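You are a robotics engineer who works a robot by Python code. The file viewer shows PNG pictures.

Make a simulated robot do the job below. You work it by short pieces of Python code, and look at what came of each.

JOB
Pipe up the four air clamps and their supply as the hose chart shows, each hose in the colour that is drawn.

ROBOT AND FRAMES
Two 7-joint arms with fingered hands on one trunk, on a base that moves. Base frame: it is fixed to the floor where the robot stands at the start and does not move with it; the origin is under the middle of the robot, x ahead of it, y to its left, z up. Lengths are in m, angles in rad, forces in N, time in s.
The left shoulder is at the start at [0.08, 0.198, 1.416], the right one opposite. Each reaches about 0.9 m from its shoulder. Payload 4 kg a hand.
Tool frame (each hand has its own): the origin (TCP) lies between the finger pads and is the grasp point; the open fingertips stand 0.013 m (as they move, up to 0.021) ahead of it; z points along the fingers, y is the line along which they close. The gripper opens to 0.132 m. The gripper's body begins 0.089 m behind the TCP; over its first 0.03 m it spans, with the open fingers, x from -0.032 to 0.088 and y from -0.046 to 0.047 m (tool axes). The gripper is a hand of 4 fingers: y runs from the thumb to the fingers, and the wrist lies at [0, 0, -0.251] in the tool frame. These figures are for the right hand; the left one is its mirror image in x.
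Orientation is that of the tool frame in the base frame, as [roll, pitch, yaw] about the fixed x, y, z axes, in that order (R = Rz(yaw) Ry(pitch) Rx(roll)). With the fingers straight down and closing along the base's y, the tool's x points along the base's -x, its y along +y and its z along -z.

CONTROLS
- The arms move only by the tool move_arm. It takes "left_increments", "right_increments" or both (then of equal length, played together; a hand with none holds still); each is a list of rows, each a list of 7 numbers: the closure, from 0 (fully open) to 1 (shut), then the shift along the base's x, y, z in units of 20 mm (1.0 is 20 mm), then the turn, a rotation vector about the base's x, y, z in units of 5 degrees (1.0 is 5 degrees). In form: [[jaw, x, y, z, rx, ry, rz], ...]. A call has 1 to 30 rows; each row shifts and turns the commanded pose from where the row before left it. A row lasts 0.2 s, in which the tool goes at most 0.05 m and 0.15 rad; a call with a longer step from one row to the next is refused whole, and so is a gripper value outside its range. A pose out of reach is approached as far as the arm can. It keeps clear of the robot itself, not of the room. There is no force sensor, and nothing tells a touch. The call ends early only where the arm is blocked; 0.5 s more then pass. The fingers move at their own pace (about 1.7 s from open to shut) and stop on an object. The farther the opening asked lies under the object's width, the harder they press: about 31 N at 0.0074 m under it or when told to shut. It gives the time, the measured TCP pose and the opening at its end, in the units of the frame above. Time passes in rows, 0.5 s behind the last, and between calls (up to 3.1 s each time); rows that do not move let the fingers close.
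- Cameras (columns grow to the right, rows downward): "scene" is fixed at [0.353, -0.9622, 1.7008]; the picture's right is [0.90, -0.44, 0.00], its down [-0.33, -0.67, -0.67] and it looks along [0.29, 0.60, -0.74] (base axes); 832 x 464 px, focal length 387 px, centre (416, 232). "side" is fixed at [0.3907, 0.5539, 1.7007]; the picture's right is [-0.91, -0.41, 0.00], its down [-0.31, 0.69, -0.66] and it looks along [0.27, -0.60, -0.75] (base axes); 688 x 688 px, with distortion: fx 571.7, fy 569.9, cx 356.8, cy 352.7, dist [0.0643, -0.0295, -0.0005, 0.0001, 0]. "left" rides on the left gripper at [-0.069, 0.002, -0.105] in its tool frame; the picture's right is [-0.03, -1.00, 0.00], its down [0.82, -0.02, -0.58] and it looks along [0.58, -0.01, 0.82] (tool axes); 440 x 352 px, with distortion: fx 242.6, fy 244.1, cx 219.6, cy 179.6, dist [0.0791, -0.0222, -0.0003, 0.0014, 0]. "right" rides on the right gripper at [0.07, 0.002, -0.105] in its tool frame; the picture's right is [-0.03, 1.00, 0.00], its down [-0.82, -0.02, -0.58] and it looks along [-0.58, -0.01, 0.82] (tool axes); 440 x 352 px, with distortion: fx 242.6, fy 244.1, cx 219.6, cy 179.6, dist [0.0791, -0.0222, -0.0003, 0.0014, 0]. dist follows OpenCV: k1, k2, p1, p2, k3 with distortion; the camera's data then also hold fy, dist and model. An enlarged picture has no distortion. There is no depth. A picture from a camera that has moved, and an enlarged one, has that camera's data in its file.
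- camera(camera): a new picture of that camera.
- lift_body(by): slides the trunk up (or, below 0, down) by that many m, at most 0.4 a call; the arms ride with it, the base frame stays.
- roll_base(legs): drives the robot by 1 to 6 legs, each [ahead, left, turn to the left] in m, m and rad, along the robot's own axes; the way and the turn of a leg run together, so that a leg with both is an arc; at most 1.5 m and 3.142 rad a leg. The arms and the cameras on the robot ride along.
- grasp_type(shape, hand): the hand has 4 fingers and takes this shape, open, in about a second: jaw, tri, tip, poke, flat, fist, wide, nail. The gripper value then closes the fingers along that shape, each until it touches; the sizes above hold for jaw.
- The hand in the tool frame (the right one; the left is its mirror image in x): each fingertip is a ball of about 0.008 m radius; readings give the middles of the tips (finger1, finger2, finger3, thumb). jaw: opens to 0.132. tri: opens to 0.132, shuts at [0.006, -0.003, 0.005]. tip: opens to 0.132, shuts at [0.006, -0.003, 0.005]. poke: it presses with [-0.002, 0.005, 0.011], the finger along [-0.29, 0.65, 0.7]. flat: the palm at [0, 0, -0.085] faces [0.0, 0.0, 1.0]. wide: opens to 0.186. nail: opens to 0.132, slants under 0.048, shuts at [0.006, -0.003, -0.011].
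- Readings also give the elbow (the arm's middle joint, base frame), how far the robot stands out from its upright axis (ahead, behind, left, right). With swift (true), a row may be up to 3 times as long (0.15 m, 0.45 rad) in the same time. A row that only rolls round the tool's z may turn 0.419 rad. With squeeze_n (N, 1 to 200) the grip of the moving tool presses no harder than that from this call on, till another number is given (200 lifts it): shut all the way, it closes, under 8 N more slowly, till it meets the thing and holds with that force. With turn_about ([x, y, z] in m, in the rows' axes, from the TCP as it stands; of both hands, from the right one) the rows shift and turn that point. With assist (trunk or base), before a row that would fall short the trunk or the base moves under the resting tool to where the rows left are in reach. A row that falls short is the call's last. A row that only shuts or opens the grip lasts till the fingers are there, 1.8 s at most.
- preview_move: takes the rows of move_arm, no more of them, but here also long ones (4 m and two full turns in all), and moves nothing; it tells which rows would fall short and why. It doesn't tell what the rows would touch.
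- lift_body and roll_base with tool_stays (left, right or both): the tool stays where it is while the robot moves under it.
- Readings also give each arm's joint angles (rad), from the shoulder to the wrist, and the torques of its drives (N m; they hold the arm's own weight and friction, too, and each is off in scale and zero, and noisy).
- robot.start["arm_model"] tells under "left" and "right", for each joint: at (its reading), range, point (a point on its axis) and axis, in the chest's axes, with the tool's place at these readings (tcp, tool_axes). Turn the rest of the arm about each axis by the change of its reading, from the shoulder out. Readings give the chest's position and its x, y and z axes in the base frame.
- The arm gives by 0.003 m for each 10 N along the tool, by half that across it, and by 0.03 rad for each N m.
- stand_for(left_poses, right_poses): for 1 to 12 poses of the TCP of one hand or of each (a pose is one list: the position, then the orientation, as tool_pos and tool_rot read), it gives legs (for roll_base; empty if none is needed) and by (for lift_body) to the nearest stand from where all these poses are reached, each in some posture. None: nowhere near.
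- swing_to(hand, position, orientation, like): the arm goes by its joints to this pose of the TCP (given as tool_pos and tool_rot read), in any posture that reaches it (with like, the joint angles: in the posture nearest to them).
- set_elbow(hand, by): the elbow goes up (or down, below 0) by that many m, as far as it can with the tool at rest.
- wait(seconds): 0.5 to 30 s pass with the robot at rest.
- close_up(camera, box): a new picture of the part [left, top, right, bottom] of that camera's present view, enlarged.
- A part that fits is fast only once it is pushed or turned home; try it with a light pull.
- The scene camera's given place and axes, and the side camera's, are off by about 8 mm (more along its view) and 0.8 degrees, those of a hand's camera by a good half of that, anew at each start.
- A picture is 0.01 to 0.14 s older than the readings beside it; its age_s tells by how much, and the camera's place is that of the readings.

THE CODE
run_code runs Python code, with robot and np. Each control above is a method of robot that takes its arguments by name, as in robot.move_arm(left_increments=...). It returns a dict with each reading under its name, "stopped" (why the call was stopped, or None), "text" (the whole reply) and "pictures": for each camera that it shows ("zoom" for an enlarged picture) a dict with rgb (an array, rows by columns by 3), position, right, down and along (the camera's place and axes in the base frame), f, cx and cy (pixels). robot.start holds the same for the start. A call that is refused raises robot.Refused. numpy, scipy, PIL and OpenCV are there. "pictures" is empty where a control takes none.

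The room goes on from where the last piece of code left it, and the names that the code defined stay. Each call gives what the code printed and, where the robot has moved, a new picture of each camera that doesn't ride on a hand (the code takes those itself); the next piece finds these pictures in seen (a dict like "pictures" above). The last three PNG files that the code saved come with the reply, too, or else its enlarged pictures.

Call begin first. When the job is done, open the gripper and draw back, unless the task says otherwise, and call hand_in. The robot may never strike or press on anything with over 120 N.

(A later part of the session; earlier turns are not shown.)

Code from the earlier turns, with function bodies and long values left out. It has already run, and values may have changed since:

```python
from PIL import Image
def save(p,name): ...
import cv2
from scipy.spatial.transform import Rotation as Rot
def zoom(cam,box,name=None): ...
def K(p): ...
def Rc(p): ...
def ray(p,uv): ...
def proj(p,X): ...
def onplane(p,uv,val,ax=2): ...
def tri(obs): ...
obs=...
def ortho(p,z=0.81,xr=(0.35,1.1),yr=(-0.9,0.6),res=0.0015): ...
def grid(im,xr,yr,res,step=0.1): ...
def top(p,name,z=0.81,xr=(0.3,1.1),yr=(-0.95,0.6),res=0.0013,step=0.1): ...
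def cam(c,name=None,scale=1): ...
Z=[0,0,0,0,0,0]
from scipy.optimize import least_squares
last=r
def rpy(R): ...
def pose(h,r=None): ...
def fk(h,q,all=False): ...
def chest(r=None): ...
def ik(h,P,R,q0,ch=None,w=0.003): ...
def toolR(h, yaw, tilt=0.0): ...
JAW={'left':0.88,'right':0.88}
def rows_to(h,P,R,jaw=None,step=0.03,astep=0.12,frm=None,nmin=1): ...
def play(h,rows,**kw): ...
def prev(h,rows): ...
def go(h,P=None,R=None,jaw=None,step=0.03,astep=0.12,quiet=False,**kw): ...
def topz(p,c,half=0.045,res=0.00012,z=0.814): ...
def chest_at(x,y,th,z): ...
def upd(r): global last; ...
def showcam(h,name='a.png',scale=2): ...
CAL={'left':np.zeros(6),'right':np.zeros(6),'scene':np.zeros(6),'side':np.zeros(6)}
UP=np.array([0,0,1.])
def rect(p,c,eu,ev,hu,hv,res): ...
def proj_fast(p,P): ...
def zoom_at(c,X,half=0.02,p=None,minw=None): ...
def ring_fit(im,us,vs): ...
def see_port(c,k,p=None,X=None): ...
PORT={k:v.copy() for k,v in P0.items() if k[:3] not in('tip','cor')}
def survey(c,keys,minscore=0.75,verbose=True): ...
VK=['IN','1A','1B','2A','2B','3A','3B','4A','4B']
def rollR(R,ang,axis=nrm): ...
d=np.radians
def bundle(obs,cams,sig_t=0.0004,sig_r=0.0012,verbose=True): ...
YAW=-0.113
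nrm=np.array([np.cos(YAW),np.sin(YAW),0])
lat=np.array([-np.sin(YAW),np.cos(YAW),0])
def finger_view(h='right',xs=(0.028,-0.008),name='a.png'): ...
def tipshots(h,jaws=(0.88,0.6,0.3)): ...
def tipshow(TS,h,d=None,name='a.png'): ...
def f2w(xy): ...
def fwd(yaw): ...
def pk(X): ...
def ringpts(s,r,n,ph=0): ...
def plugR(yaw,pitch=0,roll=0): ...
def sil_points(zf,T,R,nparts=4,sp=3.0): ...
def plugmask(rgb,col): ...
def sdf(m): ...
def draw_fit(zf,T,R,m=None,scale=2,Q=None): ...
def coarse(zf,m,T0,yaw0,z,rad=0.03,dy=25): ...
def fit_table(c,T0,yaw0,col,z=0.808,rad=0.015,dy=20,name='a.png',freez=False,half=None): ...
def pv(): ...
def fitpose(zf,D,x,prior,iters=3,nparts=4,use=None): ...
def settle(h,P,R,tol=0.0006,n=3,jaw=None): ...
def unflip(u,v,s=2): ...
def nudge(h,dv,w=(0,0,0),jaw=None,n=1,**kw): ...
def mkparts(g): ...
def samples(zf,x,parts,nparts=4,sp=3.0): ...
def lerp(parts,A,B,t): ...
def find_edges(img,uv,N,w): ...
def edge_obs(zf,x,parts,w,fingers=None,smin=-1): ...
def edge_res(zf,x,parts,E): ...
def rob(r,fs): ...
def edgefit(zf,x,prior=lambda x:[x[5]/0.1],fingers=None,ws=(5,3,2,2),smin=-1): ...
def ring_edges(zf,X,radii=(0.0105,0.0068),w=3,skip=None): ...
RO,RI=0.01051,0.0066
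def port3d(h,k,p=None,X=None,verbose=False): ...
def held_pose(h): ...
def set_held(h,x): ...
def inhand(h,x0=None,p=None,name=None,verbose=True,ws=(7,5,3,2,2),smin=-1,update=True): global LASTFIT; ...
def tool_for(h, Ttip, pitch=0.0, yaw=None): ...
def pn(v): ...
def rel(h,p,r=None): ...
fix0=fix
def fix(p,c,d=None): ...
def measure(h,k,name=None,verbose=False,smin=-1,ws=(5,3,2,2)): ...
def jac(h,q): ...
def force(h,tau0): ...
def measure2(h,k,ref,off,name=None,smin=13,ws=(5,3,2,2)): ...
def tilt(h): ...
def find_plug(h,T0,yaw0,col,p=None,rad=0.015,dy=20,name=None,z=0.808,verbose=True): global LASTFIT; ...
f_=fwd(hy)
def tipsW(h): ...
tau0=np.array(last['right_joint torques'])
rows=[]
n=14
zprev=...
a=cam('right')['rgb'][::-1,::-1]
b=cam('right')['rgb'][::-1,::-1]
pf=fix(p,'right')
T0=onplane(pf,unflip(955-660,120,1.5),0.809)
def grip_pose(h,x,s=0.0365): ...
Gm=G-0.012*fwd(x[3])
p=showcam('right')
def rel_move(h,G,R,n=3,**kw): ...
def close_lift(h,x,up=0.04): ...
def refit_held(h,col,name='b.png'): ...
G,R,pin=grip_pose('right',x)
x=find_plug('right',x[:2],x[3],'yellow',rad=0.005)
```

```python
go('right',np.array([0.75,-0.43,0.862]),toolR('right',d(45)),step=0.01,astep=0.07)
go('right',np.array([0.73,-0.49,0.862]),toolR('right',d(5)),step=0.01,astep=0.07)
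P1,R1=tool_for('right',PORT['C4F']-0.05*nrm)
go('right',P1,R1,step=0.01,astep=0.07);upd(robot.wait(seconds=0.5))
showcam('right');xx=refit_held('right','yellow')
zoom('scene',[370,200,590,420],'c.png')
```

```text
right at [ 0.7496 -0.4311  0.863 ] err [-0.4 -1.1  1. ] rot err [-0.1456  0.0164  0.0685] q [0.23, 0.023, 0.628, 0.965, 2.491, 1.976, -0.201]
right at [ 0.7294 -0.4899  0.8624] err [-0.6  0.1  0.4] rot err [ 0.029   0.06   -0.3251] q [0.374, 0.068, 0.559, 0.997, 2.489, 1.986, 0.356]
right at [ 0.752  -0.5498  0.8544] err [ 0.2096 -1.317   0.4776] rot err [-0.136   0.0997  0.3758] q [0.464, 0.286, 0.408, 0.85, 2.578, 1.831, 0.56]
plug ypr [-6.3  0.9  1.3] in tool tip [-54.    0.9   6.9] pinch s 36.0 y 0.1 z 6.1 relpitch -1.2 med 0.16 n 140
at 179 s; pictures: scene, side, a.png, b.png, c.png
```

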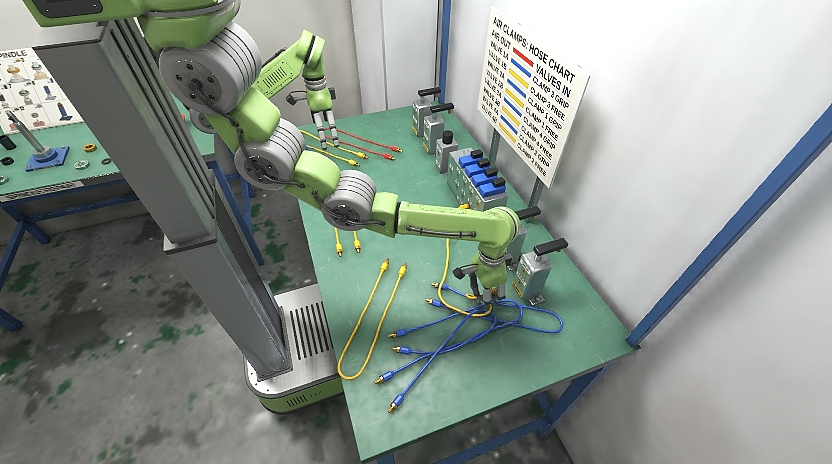

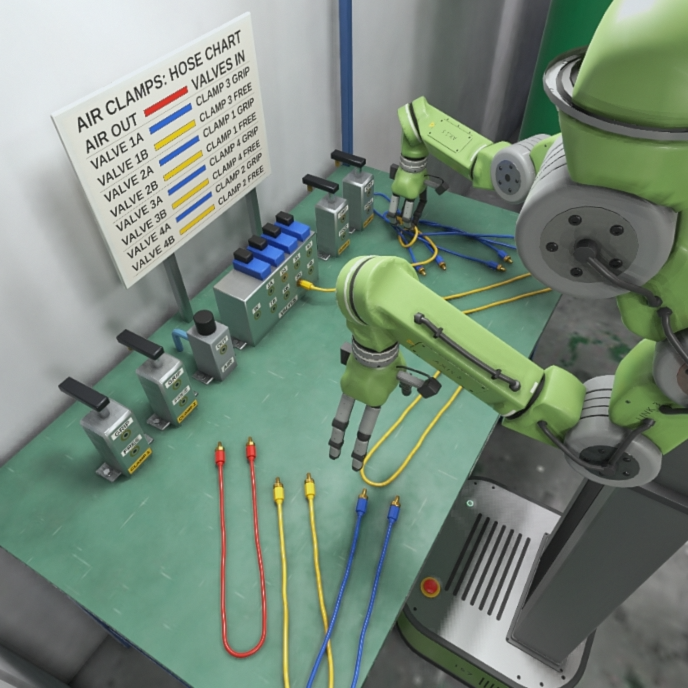

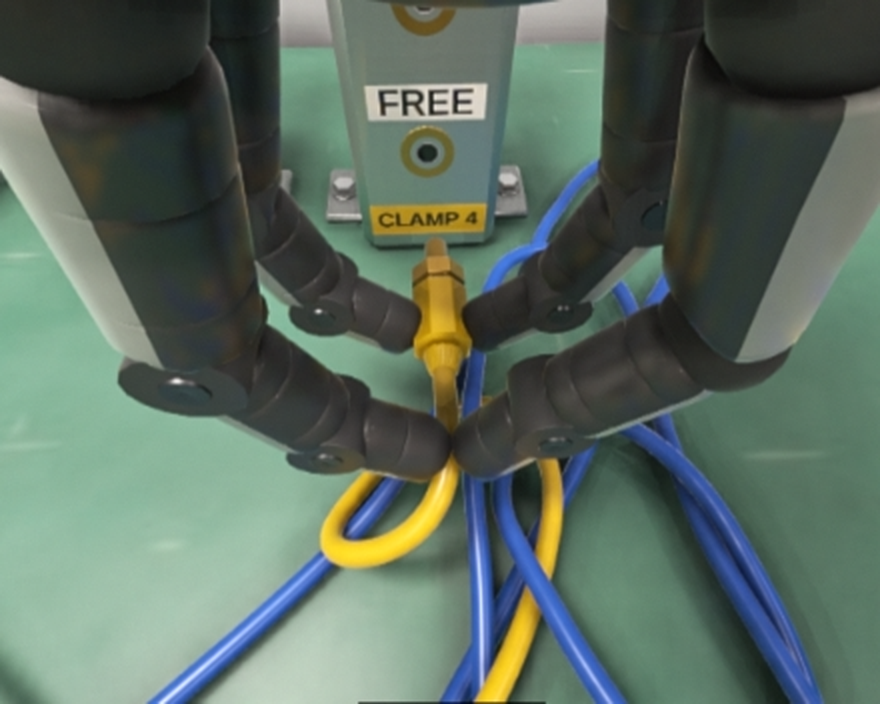

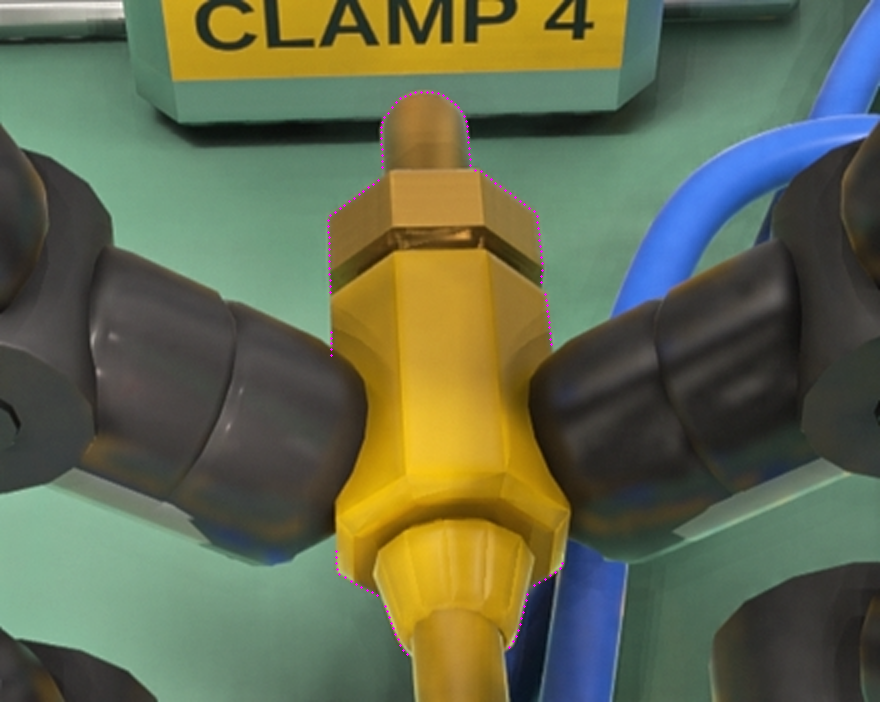

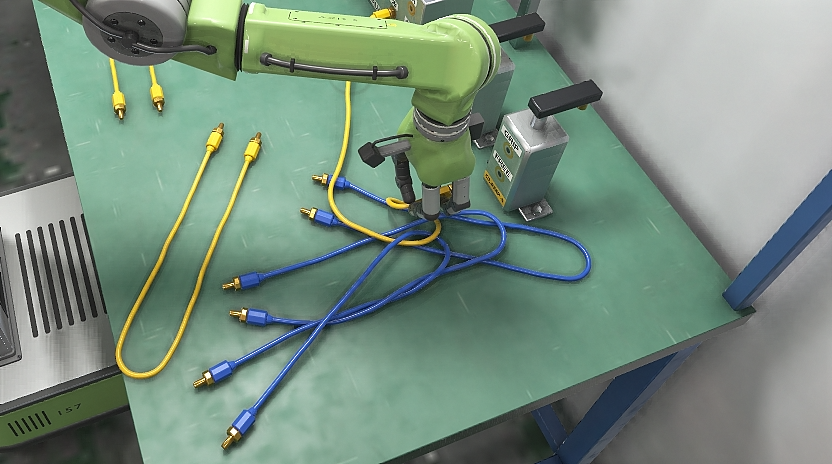

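```python
def depth_fit(h,x,d0,p=None):
    # how far the pin is in: slide the ring along the plug's axis till its outer edge fits
    a=plugR(*x[3:])[:,0]
    z=zoom_at(h,x[:3]-d0*a,0.02,p);zf=fix(z,h);img=zf['rgb'].astype(np.float32)
    an=np.radians(np.arange(-5,186,3.0));dirs=np.cos(an)[:,None]*lat+np.sin(an)[:,None]*UP
    best=None;ds=np.arange(-0.002,0.0152,0.0001);sc=[]
    g=cv2.GaussianBlur(img,(0,0),0.8)
    def px(X):
        q=proj_fast(zf,X);return cv2.remap(g,q[None,:,0].astype(np.float32),q[None,:,1].astype(np.float32),cv2.INTER_LINEAR,borderMode=cv2.BORDER_REPLICATE)[0]
    for dd in ds:
        C=x[:3]-dd*a;ci=px(C+(RO-0.0005)*dirs);co=px(C+(RO+0.0005)*dirs)
        sc.append(np.mean(np.clip((co[:,2]+3)/(co[:,1]+3)-(ci[:,2]+3)/(ci[:,1]+3),-0.3,0.3)))
    sc=np.array(sc);w=np.clip(sc-0.85*sc.max(),0,None)
    return (w@ds)/w.sum(),sc.max()
def align(h,k,gaps=(0.022,0.010,0.004),tol=0.00035):
    x,X,e=measure(h,k)
    gl=list(gaps)+[gaps[-1]]*4
    for i,gap in enumerate(gl):
        if i>=len(gaps) and abs(e@lat)<tol and abs(e[2])<tol and abs(e@nrm+gap)<0.0012: break
        if LASTFIT['med']>0.4 or LASTFIT['n']<60: raise RuntimeError('plug fit poor')
        Pg,Rg=tool_for(h,X-gap*nrm);Pt,Rt=pose(h)
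        w=Rot.from_matrix(Rg@Rt.T).as_rotvec()
        if np.linalg.norm(w)>d(1.0) and i<len(gaps):
            nudge(h,Pg-Pt,w,n=max(3,int(np.linalg.norm(Pg-Pt)/0.008)+1,int(np.linalg.norm(w)/0.05)+1))
        else:
            dv=-gap*nrm-e;nudge(h,dv,n=max(2,int(np.linalg.norm(dv)/0.008)+1))
        upd(robot.wait(seconds=0.5))
        x,X,e=measure(h,k)
    return x,X,e
def push(h,k,e,name='b.png'):
    tau0=np.array(last[h+'_joint torques']);cmd=e@nrm;ims=[]
    def step(to,extra=np.zeros(3),guess=0.008):
        nonlocal cmd
        nudge(h,(to-cmd)*nrm+extra,n=max(2,int(abs(to-cmd)/0.002)));cmd=to;upd(robot.wait(seconds=0.5))
        p=cam(h);x=inhand(h,p=p,verbose=False,smin=13,ws=(5,3,2,2));dep,sc=depth_fit(h,x,guess,p);F=force(h,tau0)
        print('  cmd %.1f depth %.2f (sc %.2f) F'%(cmd*1000,dep*1000,sc),np.round(pn(F)/1000,1),'yaw %.1f pitch %.1f pinch s %.1f z %.1f med %.2f'%(np.degrees(x[3]-YAW),np.degrees(x[4]),LASTFIT['s']*1000,LASTFIT['pin'][2]*1000,LASTFIT['med']))
        ims.append(LASTFIT['im'][:400,220:660]);return dep,F
    def out(ok):
        Image.fromarray(np.hstack(ims[:1]+ims[-2:])).save(name);return ok
    dep,F=step(0.005,-(e@lat)*lat-e[2]*UP,0.004)
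    if dep<0.0028 or F@nrm>7: print('not entering');return out(False)
    dep,F=step(0.0205,guess=0.012)
    while dep<0.0125 and cmd<0.029 and F@nrm<32:
        dep,F=step(cmd+0.003,guess=0.012)
    if dep<0.0125: print('not home');return out(False)
    top_=cmd;dep,F=step(top_-max(0,F@nrm)*0.00055-0.003,guess=0.013)
    if F@nrm>-3.5: dep,F=step(cmd-0.002,guess=0.013)
    if dep<0.0125: print('came out');return out(False)
    nudge(h,-F@nrm*0.0005*nrm,n=2)
    return out(True)
def release(h,up=0.03,jaw=0.80):
    play(h,[[0.9]+Z]*2+[[0.85]+Z]*2+[[jaw]+Z]*2)
    nudge(h,up*UP-0.006*nrm,n=4)
    nudge(h,0.02*UP-0.04*nrm,n=3);upd(robot.wait(seconds=0.5))
DONE=['3B']
x,X,e=align('right','C4F')
showcam('right')
```

```text
C4F tip-port [-50.75  -0.96  -0.01] yaw 0.2 pitch 0.8 | pinch s 36.0 y 0.1 z 6.2 med 0.16 n 139 | port [0.78 0.21 1.33] [96, 96]
C4F tip-port [-22.81   0.27   0.22] yaw 0.1 pitch 0.8 | pinch s 35.8 y 0.1 z 5.8 med 0.22 n 140 | port [0.05 0.86 1.22] [96, 96]
C4F tip-port [-9.34 -0.44 -0.28] yaw 0.2 pitch 1.0 | pinch s 35.8 y 0.1 z 5.9 med 0.19 n 140 | port [1.17 2.   2.51] [85, 96]
C4F tip-port [-4.08 -0.12 -0.09] yaw -0.4 pitch -0.0 | pinch s 35.8 y 0.1 z 5.8 med 0.20 n 140 | port [0.85 0.24 0.84] [83, 77]
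at 183 s; pictures: scene, side, a.png
```

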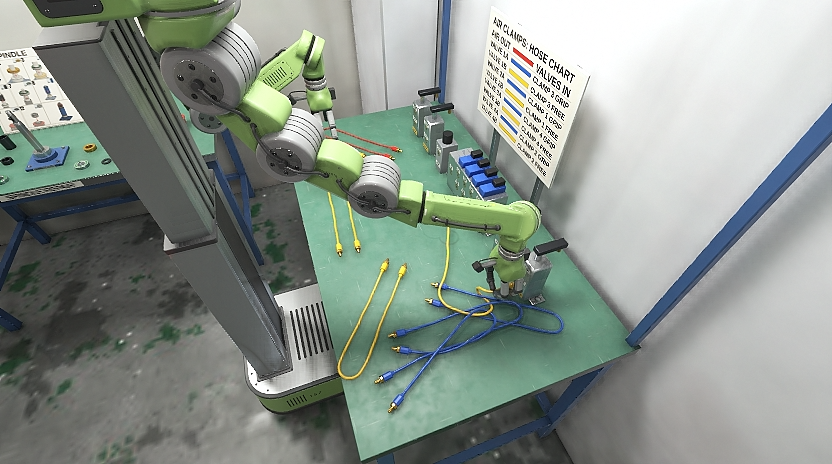

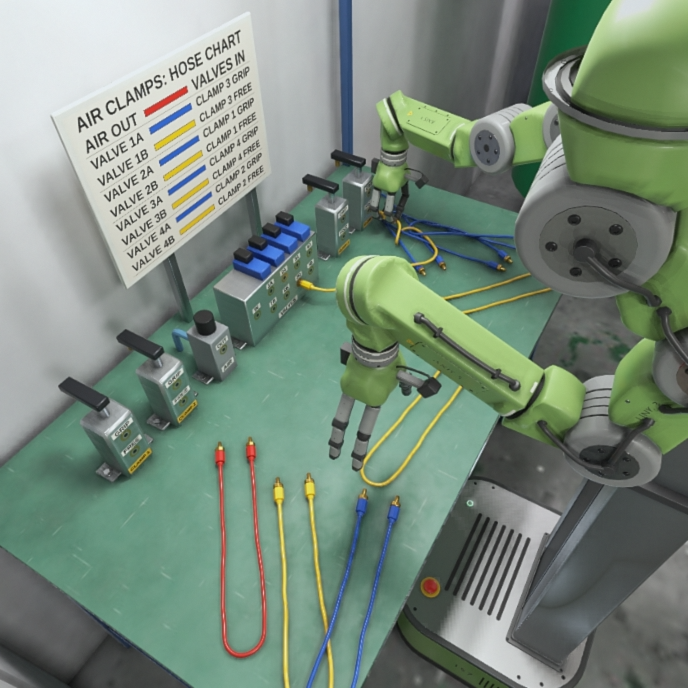

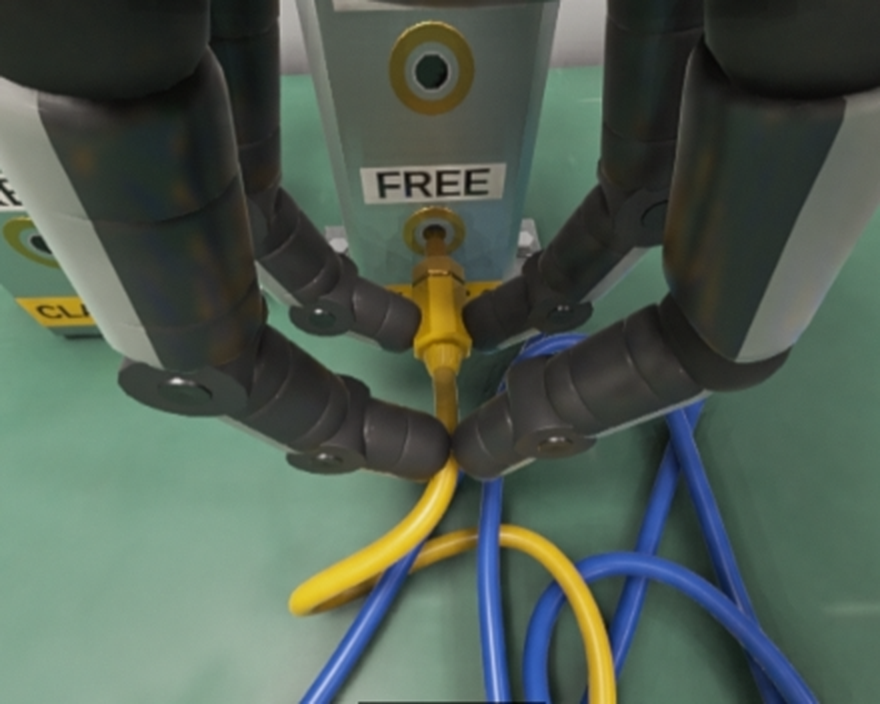

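```python
ok=push('right','C4F',e)
if ok:
    release('right');DONE.append('C4F')
showcam('right')
```

```text
cmd 5.0 depth 3.47 (sc 0.30) F [ 3.7 -0.2 -0.2] yaw -0.0 pitch 0.6 pinch s 35.8 z 5.9 med 0.11
  cmd 20.5 depth 9.08 (sc 0.30) F [20.4  1.2 -3.6] yaw -0.8 pitch 2.2 pinch s 34.9 z 5.2 med 0.12
  cmd 23.5 depth 12.85 (sc 0.30) F [20.5  1.3 -4.6] yaw -0.6 pitch -0.3 pinch s 34.1 z 4.2 med 0.13
  cmd 9.2 depth 13.30 (sc 0.30) F [-7.  -0.3  2.2] yaw -0.1 pitch -1.7 pinch s 35.5 z 5.1 med 0.11
at 195 s; pictures: scene, side, b.png, a.png
```

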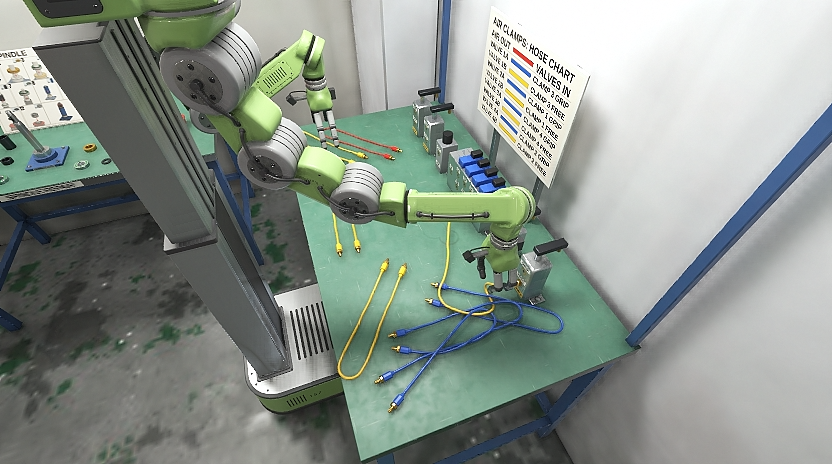

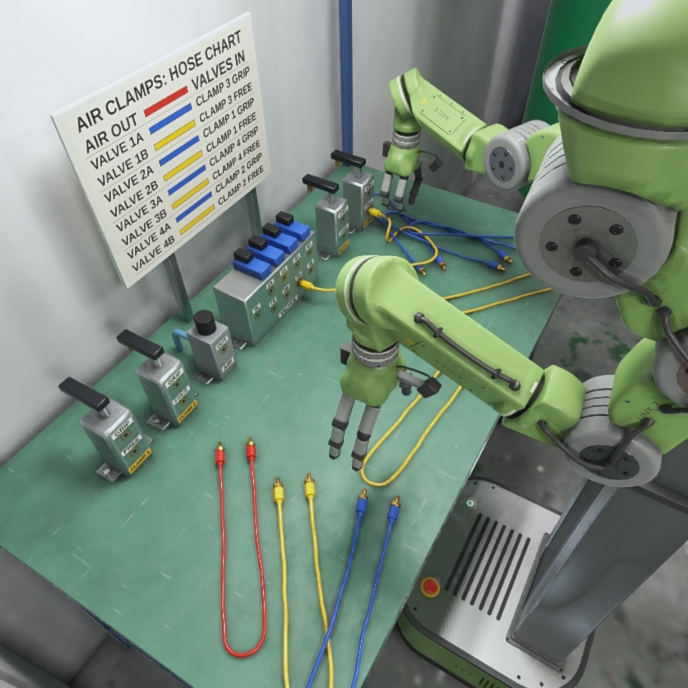

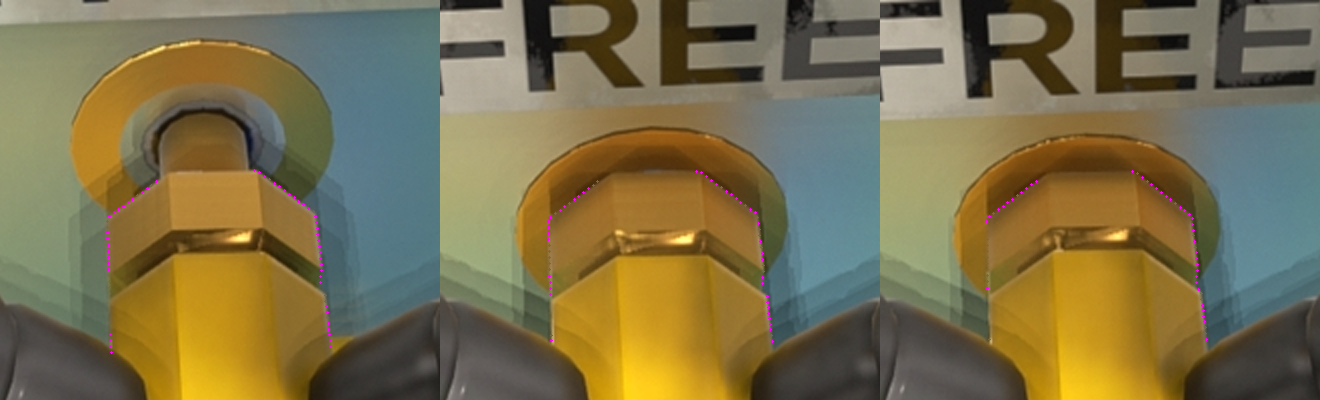

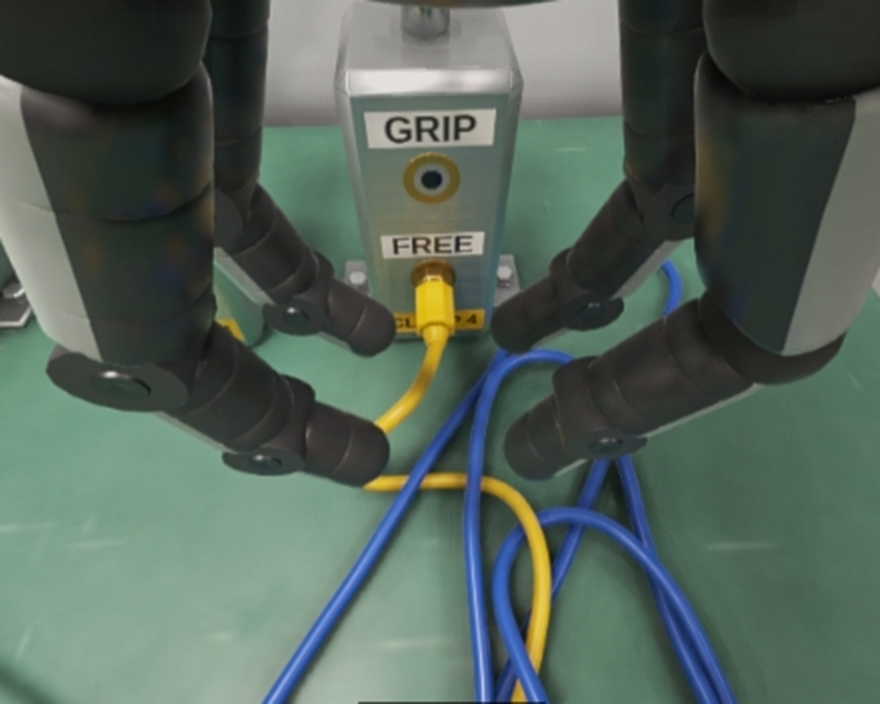

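```python
for c,ix in (('scene',0),('side',1)):
    ks=VK[1:]+['C3G','C3F','C4G','C4F','C1G','C1F','C2G','C2F']
    def f(dd):
        out=[dd[:3]/0.008,dd[3:]/0.012]
        for k in ks:
            z,uv=obs[k][ix];zf=fix0(z,c,dd);out.append((proj(zf,PORT[k])-uv)/z['f']*1.2/(0.001 if k[:2] not in('C1','C2') else 0.003))
        z,uv=obs['tipY2'][ix];zf=fix0(z,c,dd);out.append((proj(zf,np.array([0.7655,-0.4185,0.8065]))-uv)/z['f']*1.2/0.0015)
        return np.concatenate(out)
    s=least_squares(f,np.zeros(6),x_scale=1e-3);CAL[c]=s.x;print(c,s.x*1000,np.sqrt(np.mean(s.fun[6:]**2)))
def topview(c='scene',name='c.png',xr=(0.33,0.97),yr=(-0.82,0.52),res=0.0011,box=None):
    p=cam(c) if box is None else zoom(c,box)
    top(fix0(p,c),name,z=0.806,xr=xr,yr=yr,res=res,step=0.05)
def goyaw(h,P,yaw,tilt=0.0,jaw=None,step=0.025,astep=0.12,**kw):
    # straight line, the hand turning the way joint 7 allows
    Pt,Rt=pose(h);sg=-1 if h=='right' else 1;fw=sg*Rt[:,0];y0=np.arctan2(fw[1],fw[0])
    mid=d(45) if h=='right' else d(-45)
    wrap=lambda a:(a-mid+np.pi)%(2*np.pi)-np.pi+mid
    y0,y1=wrap(y0),wrap(yaw)
    if abs(y1-y0)>d(150):
        go(h,(Pt+P)/2,toolR(h,(y0+y1)/2,tilt),jaw,step,astep,quiet=True,**kw)
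    return go(h,P,toolR(h,y1,tilt),jaw,step,astep,**kw)
def hover(h,T0,yaw0,col,zh=0.875,rad=0.02,dy=24,name='a.png',travel=0.92,jaw=0.6):
    Pt,_=pose(h);G=np.r_[T0[:2],0]-0.06*fwd(yaw0)
    if Pt[2]<travel-0.01: go(h,np.r_[Pt[:2],travel],None,quiet=True)
    goyaw(h,np.r_[G[:2],travel],yaw0,jaw=jaw)
    go(h,np.r_[G[:2],zh],toolR(h,yaw0),quiet=True);upd(robot.wait(seconds=0.5))
    p=showcam(h,name)
    return find_plug(h,np.array(T0),yaw0,col,p,rad=rad,dy=dy,name='b.png')
def descend(h,x,col,jaw=0.77,zp=0.0064,s=0.0365):
    G,R,pin=grip_pose(h,x,s)
    play(h,[[jaw]+Z])
    Pt,_=pose(h)
    go(h,np.r_[G[:2],Pt[2]],R,quiet=True,step=0.012)
    go(h,np.r_[G[:2],pin[2]+0.022],R,quiet=True,step=0.012);upd(robot.wait(seconds=0.5))
    x=find_plug(h,x[:2],x[3],col,rad=0.006,dy=8)
    if LASTFIT['med']>0.4: raise RuntimeError('poor fit')
    tau0=np.array(last[h+'_joint torques'])
    G,R,pin=grip_pose(h,x,s);G[2]=pin[2]+zp;rel_move(h,G,R,n=5);upd(robot.wait(seconds=0.5))
    x=inhand(h,x,name='b.png',ws=(12,7,4,2,2));F=force(h,tau0);print('  F',np.round(F,1))
    G,R,pin=grip_pose(h,x,s);G[2]=pin[2]+zp
    if LASTFIT['med']<0.35 and np.linalg.norm(G-pose(h)[0])>0.0009 and np.linalg.norm(G-pose(h)[0])<0.006:
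        if F[2]<-3: G[2]=max(G[2],pose(h)[0][2])
        rel_move(h,G,R,n=2);upd(robot.wait(seconds=0.5));x=inhand(h,x,name='b.png',ws=(12,7,4,2,2))
    return x
def pick(h,x,col,**kw):
    x=descend(h,x,col,**kw);close_lift(h,x);return refit_held(h,col)
topview()
x=hover('right',(0.588,-0.305),d(42),'yellow')
```

```text
scene [-0.2635  3.8662  7.8017 -2.6308 -2.9132 -8.7689] 0.5240815823951607
side [ 4.0504 -1.8504  5.5885  6.5171  2.9859 -7.0325] 0.5360714102912573
STOPPED: stopped in row 13 (right hand): the arm was blocked (arm near the robot's body); the commanded pose is now the measured one
!! stopped in row 13 (right hand): the arm was blocked (arm near the robot's body); the commanded pose is now the measured one
right at [ 0.5805 -0.3777  0.9206] err [ 37.0887 -32.5522   0.6   ] rot err [-0.233  -0.0361 -8.1613] q [0.255, -0.649, 0.822, 1.733, 2.19, 2.452, -0.33]
STOPPED: stopped in row 3 (right hand): the arm was blocked (arm near the robot's body); the commanded pose is now the measured one
!! stopped in row 3 (right hand): the arm was blocked (arm near the robot's body); the commanded pose is now the measured one
plug tip [ 0.5884 -0.3056  0.8136] ypr [46.  -8.6  2.8] med 0.33 n 188
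at 201 s; pictures: scene, side, c.png, a.png, b.png
```

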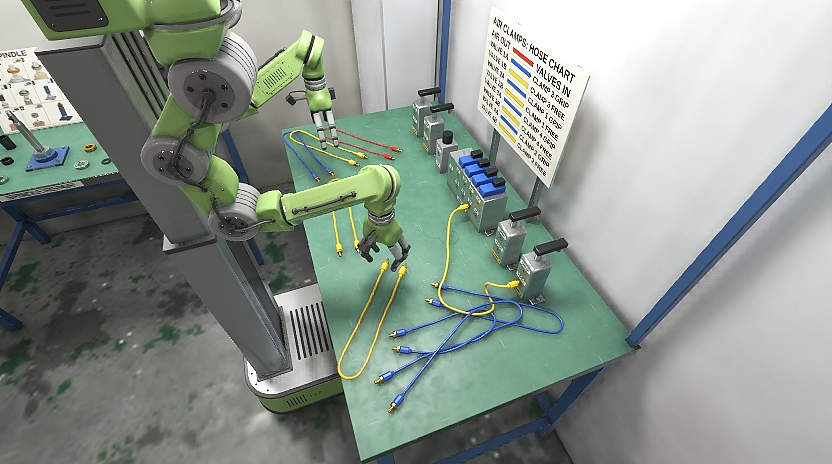

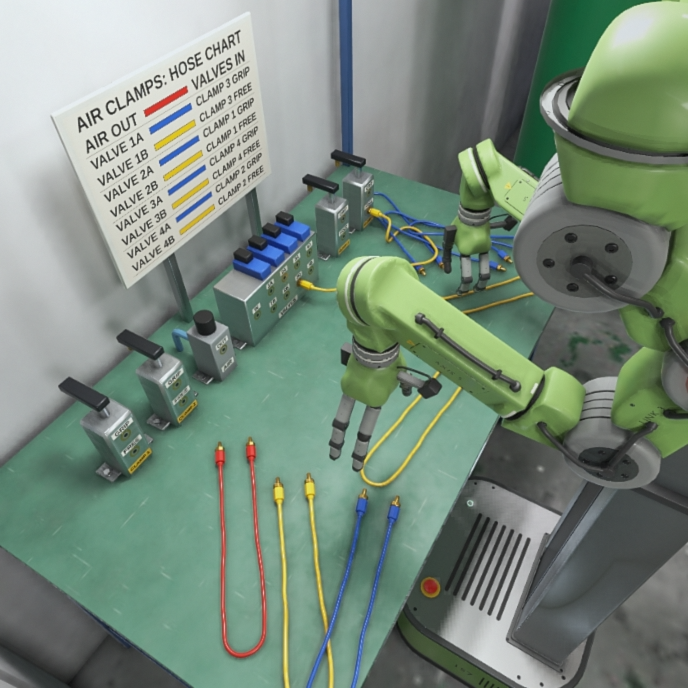

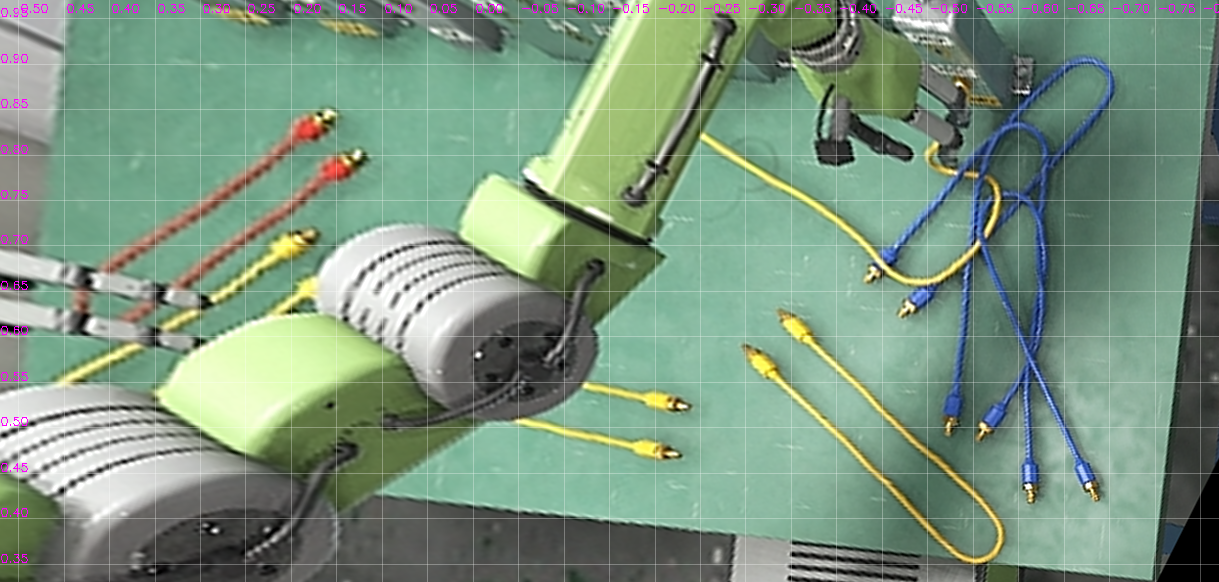

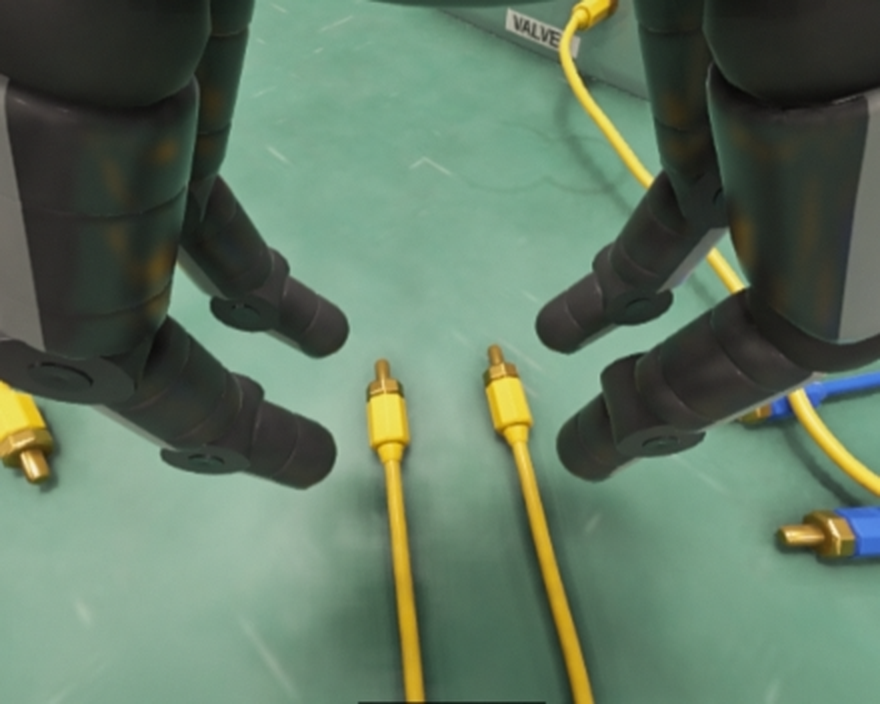

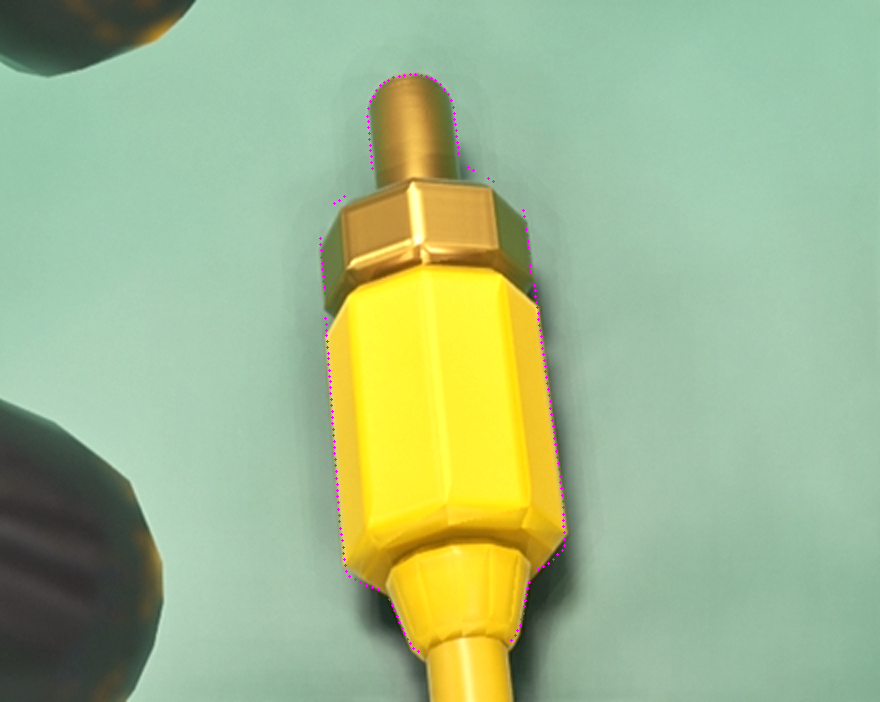

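```python
print(last['text'])
class Stop(Exception): pass
def play(h,rows,**kw):
    for i in range(0,len(rows),30):
        r=upd(robot.move_arm(**{h+'_increments':[list(map(float,x)) for x in rows[i:i+30]]},**kw))
        JAW[h]=rows[min(len(rows),i+30)-1][0]
        if r['stopped'] or 'out of reach' in r['text']: raise Stop(r['stopped'] or 'out of reach')
    return r
G=np.array([0.549,-0.344,0.815])
print(prev('right',rows_to('right',G,toolR('right',d(46))))['text'])
zoom('scene',[100,60,420,280],'a.png')
```

```text
time: 201.1
left_tool_pos: [0.5656, 0.1096, 1.0006]
left_tool_rot: [-3.133, -0.006, -0.112]
left_gripper_width: 0.1322
left_shape: jaw
left_fingertips: [[-0.0173, 0.0746, 0.0062], [0.0177, 0.0744, 0.0066], [0.0178, -0.0741, 0.0056], [-0.0183, -0.0744, 0.0052]]
left_joint angles: [0.103, -1.011, 1.058, 1.99, 1.927, 2.766, 0.251]
left_joint torques: [-0.28, -0.79, 8.57, 6.06, -0.11, 0.01, -0.26]
left_elbow: [0.2763, 0.1067, 1.1473]
right_tool_pos: [0.56, -0.361, 0.8963]
right_tool_rot: [-3.139, -0.004, -2.471]
right_gripper_width: 0.0527
right_shape: jaw
right_fingertips: [[0.0178, 0.0341, 0.0051], [-0.0175, 0.0339, 0.0054], [-0.0177, -0.0353, 0.007], [0.0185, -0.0341, 0.0051]]
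right_joint angles: [0.213, -0.7, 0.74, 1.78, 2.295, 2.3, -0.26]
right_joint torques: [0.6, 2.58, 8.56, 6.83, -0.02, 0.16, 0.16]
right_elbow: [0.2652, -0.2606, 1.1074]
trunk travel left (down, up): [-0.812, 0.028]
robot x, y, heading: [0.2728, -0.0791, -0.101]
stands out: [0.381, 0.275, 0.302, 0.321]
chest position: [0.2738, -0.0791, 1.4025]
chest axes: [[0.9945, -0.1049, -0.0002], [0.1049, 0.9945, 0.0], [0.0002, 0.0, 1.0]]
every row is in reach
right fingertips at the last pose, as now bent (base frame): [[0.512, -0.334, 0.81], [0.537, -0.308, 0.81], [0.586, -0.356, 0.809], [0.561, -0.381, 0.81]]
at 201 s; pictures: scene, side, a.png
```

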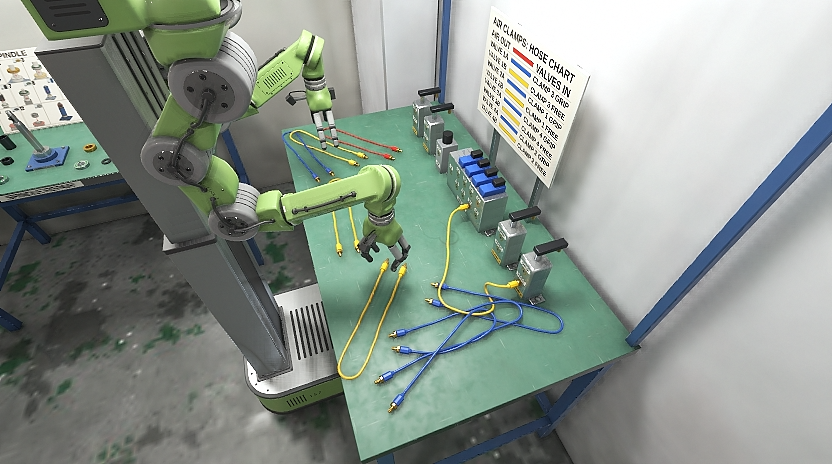

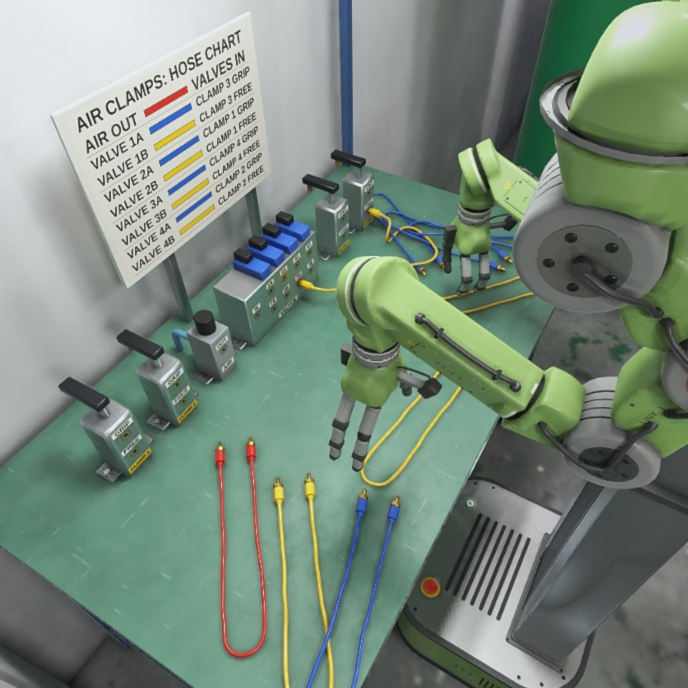

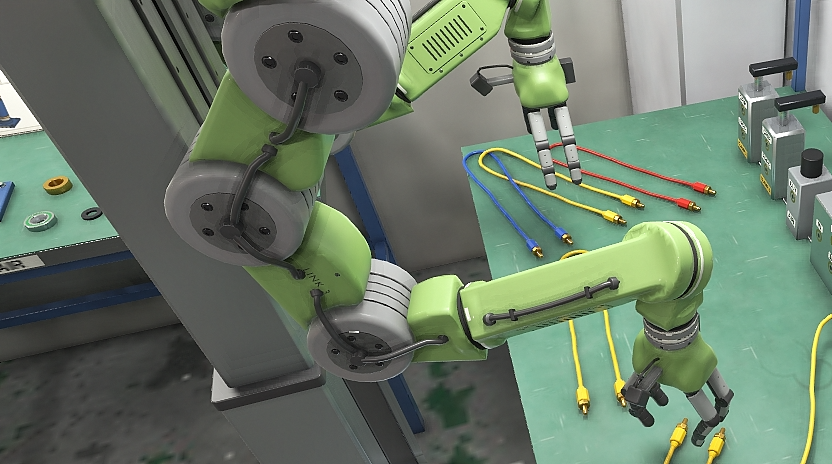

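```python
def base_to(x,y,th=None,**kw):
    bx,by,bt=last['robot x, y, heading'];dx,dy=x-bx,y-by
    leg=[dx*np.cos(bt)+dy*np.sin(bt),-dx*np.sin(bt)+dy*np.cos(bt),0.0 if th is None else th-bt]
    r=upd(robot.roll_base(legs=[[float(v) for v in leg]],**kw));print('base',r['robot x, y, heading'],'L',r['left_tool_pos'],'R',r['right_tool_pos'])
    if r['stopped']: raise Stop(r['stopped'])
def wraproll(x):
    x=x.copy();x[5]=(x[5]+np.pi/8)%(np.pi/4)-np.pi/8;return x
def multi_roll(zf,x,prior,FT,ws=(5,3,2,2),smin=-1,rolls=(0,15,30)):
    best=None
    for ro in rolls:
        x1=x.copy();x1[5]+=d(ro);r0=x1[5]
        x1,r,Q,sd=edgefit(zf,x1,prior=lambda y:np.r_[(y[5]-r0)/0.3,prior(y)],fingers=FT,ws=ws,smin=smin)
        sc=np.sum(np.exp(-0.5*(r/0.3)**2))
        if best is None or sc>best[0]: best=(sc,x1,r,Q)
    return best[1:]
def find_plug(h,T0,yaw0,col,p=None,rad=0.015,dy=20,name=None,z=0.808,verbose=True):
    p=p or cam(h)
    zz=zoom_at(h,np.r_[T0[:2],z]-0.025*fwd(yaw0),0.027+rad*0.7,p);zf=fix(zz,h);m=plugmask(zf['rgb'],col)
    T,yw=coarse(zf,m,T0,yaw0,z,rad,dy)
    x,r,Q=fitpose(zf,sdf(m),np.r_[T,yw,0,0],lambda x:np.r_[(x[2]-0.03*np.sin(x[4])-z)/0.0003,x[4]/0.01,x[5]/0.03],iters=2)
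    zz=zoom_at(h,x[:3]-0.025*plugR(*x[3:])[:,0],0.028,p);zf=fix(zz,h)
    Pt,Rt=pose(h);FT=[Pt+Rt@np.array(t_) for t_ in last[h+'_fingertips']]
    x,r,Q=multi_roll(zf,x,lambda x:[(x[2]-z)/0.004,x[4]/0.1],FT)
    if verbose: print('plug tip',x[:3],'ypr',np.round(np.degrees(x[3:]),1),'med %.2f n %d'%(np.median(abs(r)),len(r)))
    global LASTFIT;LASTFIT=dict(im=draw_fit(zf,x[:3],plugR(*x[3:]),Q=Q),med=np.median(abs(r)),n=len(r))
    if name: Image.fromarray(LASTFIT['im']).save(name)
    return x
def refit_held(h,col,name='b.png'):
    Pt,Rt=pose(h);sg=-1 if h=='right' else 1;best=None
    FT=[Pt+Rt@np.array(t_) for t_ in last[h+'_fingertips']]
    x0=held_pose(h);p=cam(h)
    z=zoom_at(h,x0[:3]-0.025*plugR(*x0[3:])[:,0],0.03,p);zf=fix(z,h);D=sdf(plugmask(zf['rgb'],col))
    for dp in (0,-0.15,0.15,0.35):
        a0=plugR(*x0[3:])[:,0];x1=x0.copy();x1[4]+=dp;x1[:3]=x0[:3]-0.035*a0+0.035*plugR(*x1[3:])[:,0]
        def pz(x):
            tl=Rt.T@(x[:3]-Pt);al=Rt.T@plugR(*x[3:])[:,0];s=(sg*tl[0]-0.018)/(sg*al[0]);pin=tl-s*al
            return pin[2]-0.006
        x1,_,_=fitpose(zf,D,x1,lambda x:np.r_[(x[5]-x0[5])/0.1,pz(x)/0.0004],iters=2)
        x1,r,Q=multi_roll(zf,x1,lambda x:[pz(x)/0.003],FT,ws=(5,3,2))
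        sc=np.sum(abs(r)<0.5)
        if best is None or sc>best[0]: best=(sc,x1)
        if np.mean(abs(r)<0.5)>0.8 and len(r)>90: break
    return inhand(h,best[1],p,name=name,ws=(3,2,2))
go('right',np.array([0.63,-0.37,0.91]),toolR('right',d(42)))
base_to(0.15,-0.066)
x=hover('right',(0.588,-0.305),d(46),'yellow',travel=0.91)
```

```text
right at [ 0.6298 -0.3701  0.9087] err [-0.2 -0.1 -1.3] rot err [-0.0678 -0.0611  0.0318] q [0.175, -0.501, 0.808, 1.546, 2.265, 2.353, -0.318]
base [0.1486, -0.0611, -0.102] L [0.4412, 0.1232, 1.0012] R [0.5042, -0.3564, 0.9098]
right at [ 0.549  -0.3478  0.9108] err [2.6795 0.3604 0.8   ] rot err [-0.0221  0.3884 -0.3593] q [0.115, -0.368, 0.812, 1.389, 2.285, 2.321, -0.304]
plug tip [ 0.591  -0.3015  0.8074] ypr [45.8 -1.  22.9] med 0.13 n 210
at 207 s; pictures: scene, side, a.png, b.png
```

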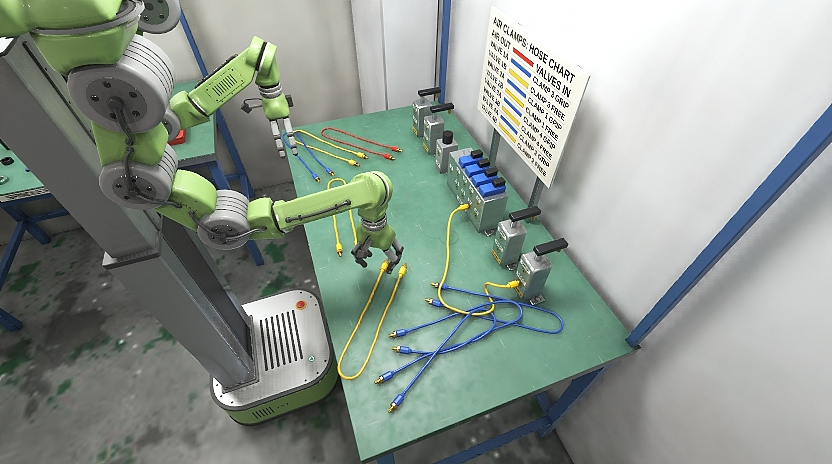

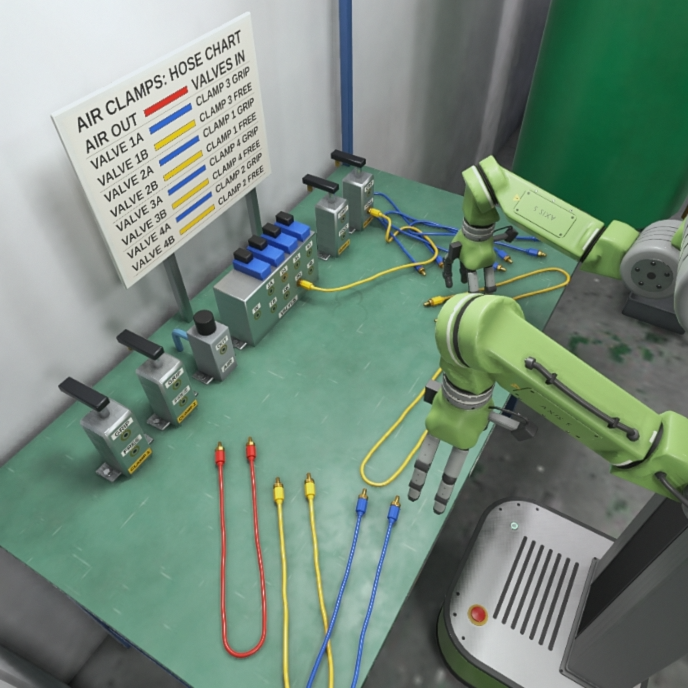

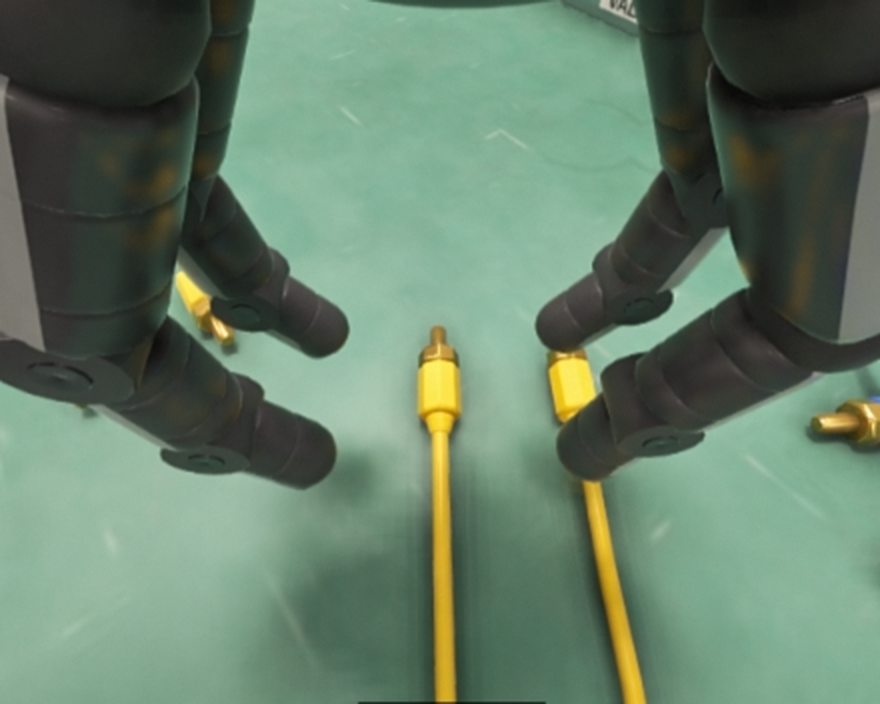

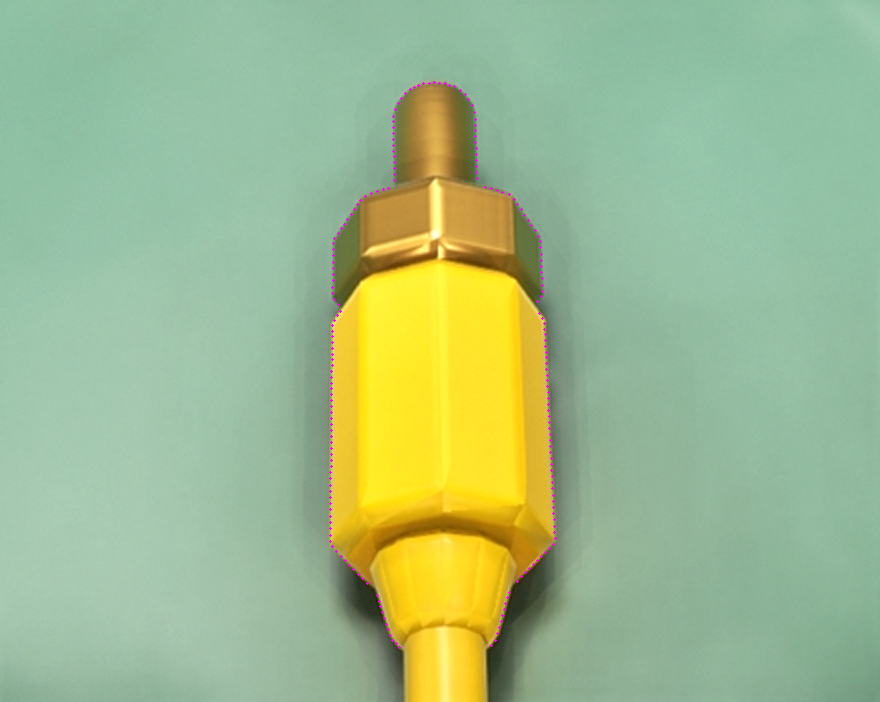

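```python
xx=pick('right',x,'yellow');showcam('right')
```

```text
plug tip [ 0.5915 -0.3026  0.8069] ypr [45.7 -1.1 22.9] med 0.11 n 201
plug ypr [45.7 -0.9 22.5] in tool tip [-53.9  -0.5   7.2] pinch s 36.0 y -0.4 z 6.6 relpitch -1.0 med 0.12 n 214
  F [-0. -0. -0.]
tips [[0.0175, 0.0071, 0.0034], [-0.0177, 0.0118, 0.0038], [-0.0176, -0.0118, 0.0044], [0.018, -0.0085, 0.0041]]
plug ypr [45.9 -2.8 27.1] in tool tip [-54.6  -0.3  10.5] pinch s 36.6 y -0.3 z 8.7 relpitch -2.8 med 0.19 n 134
at 219 s; pictures: scene, side, b.png, a.png
```

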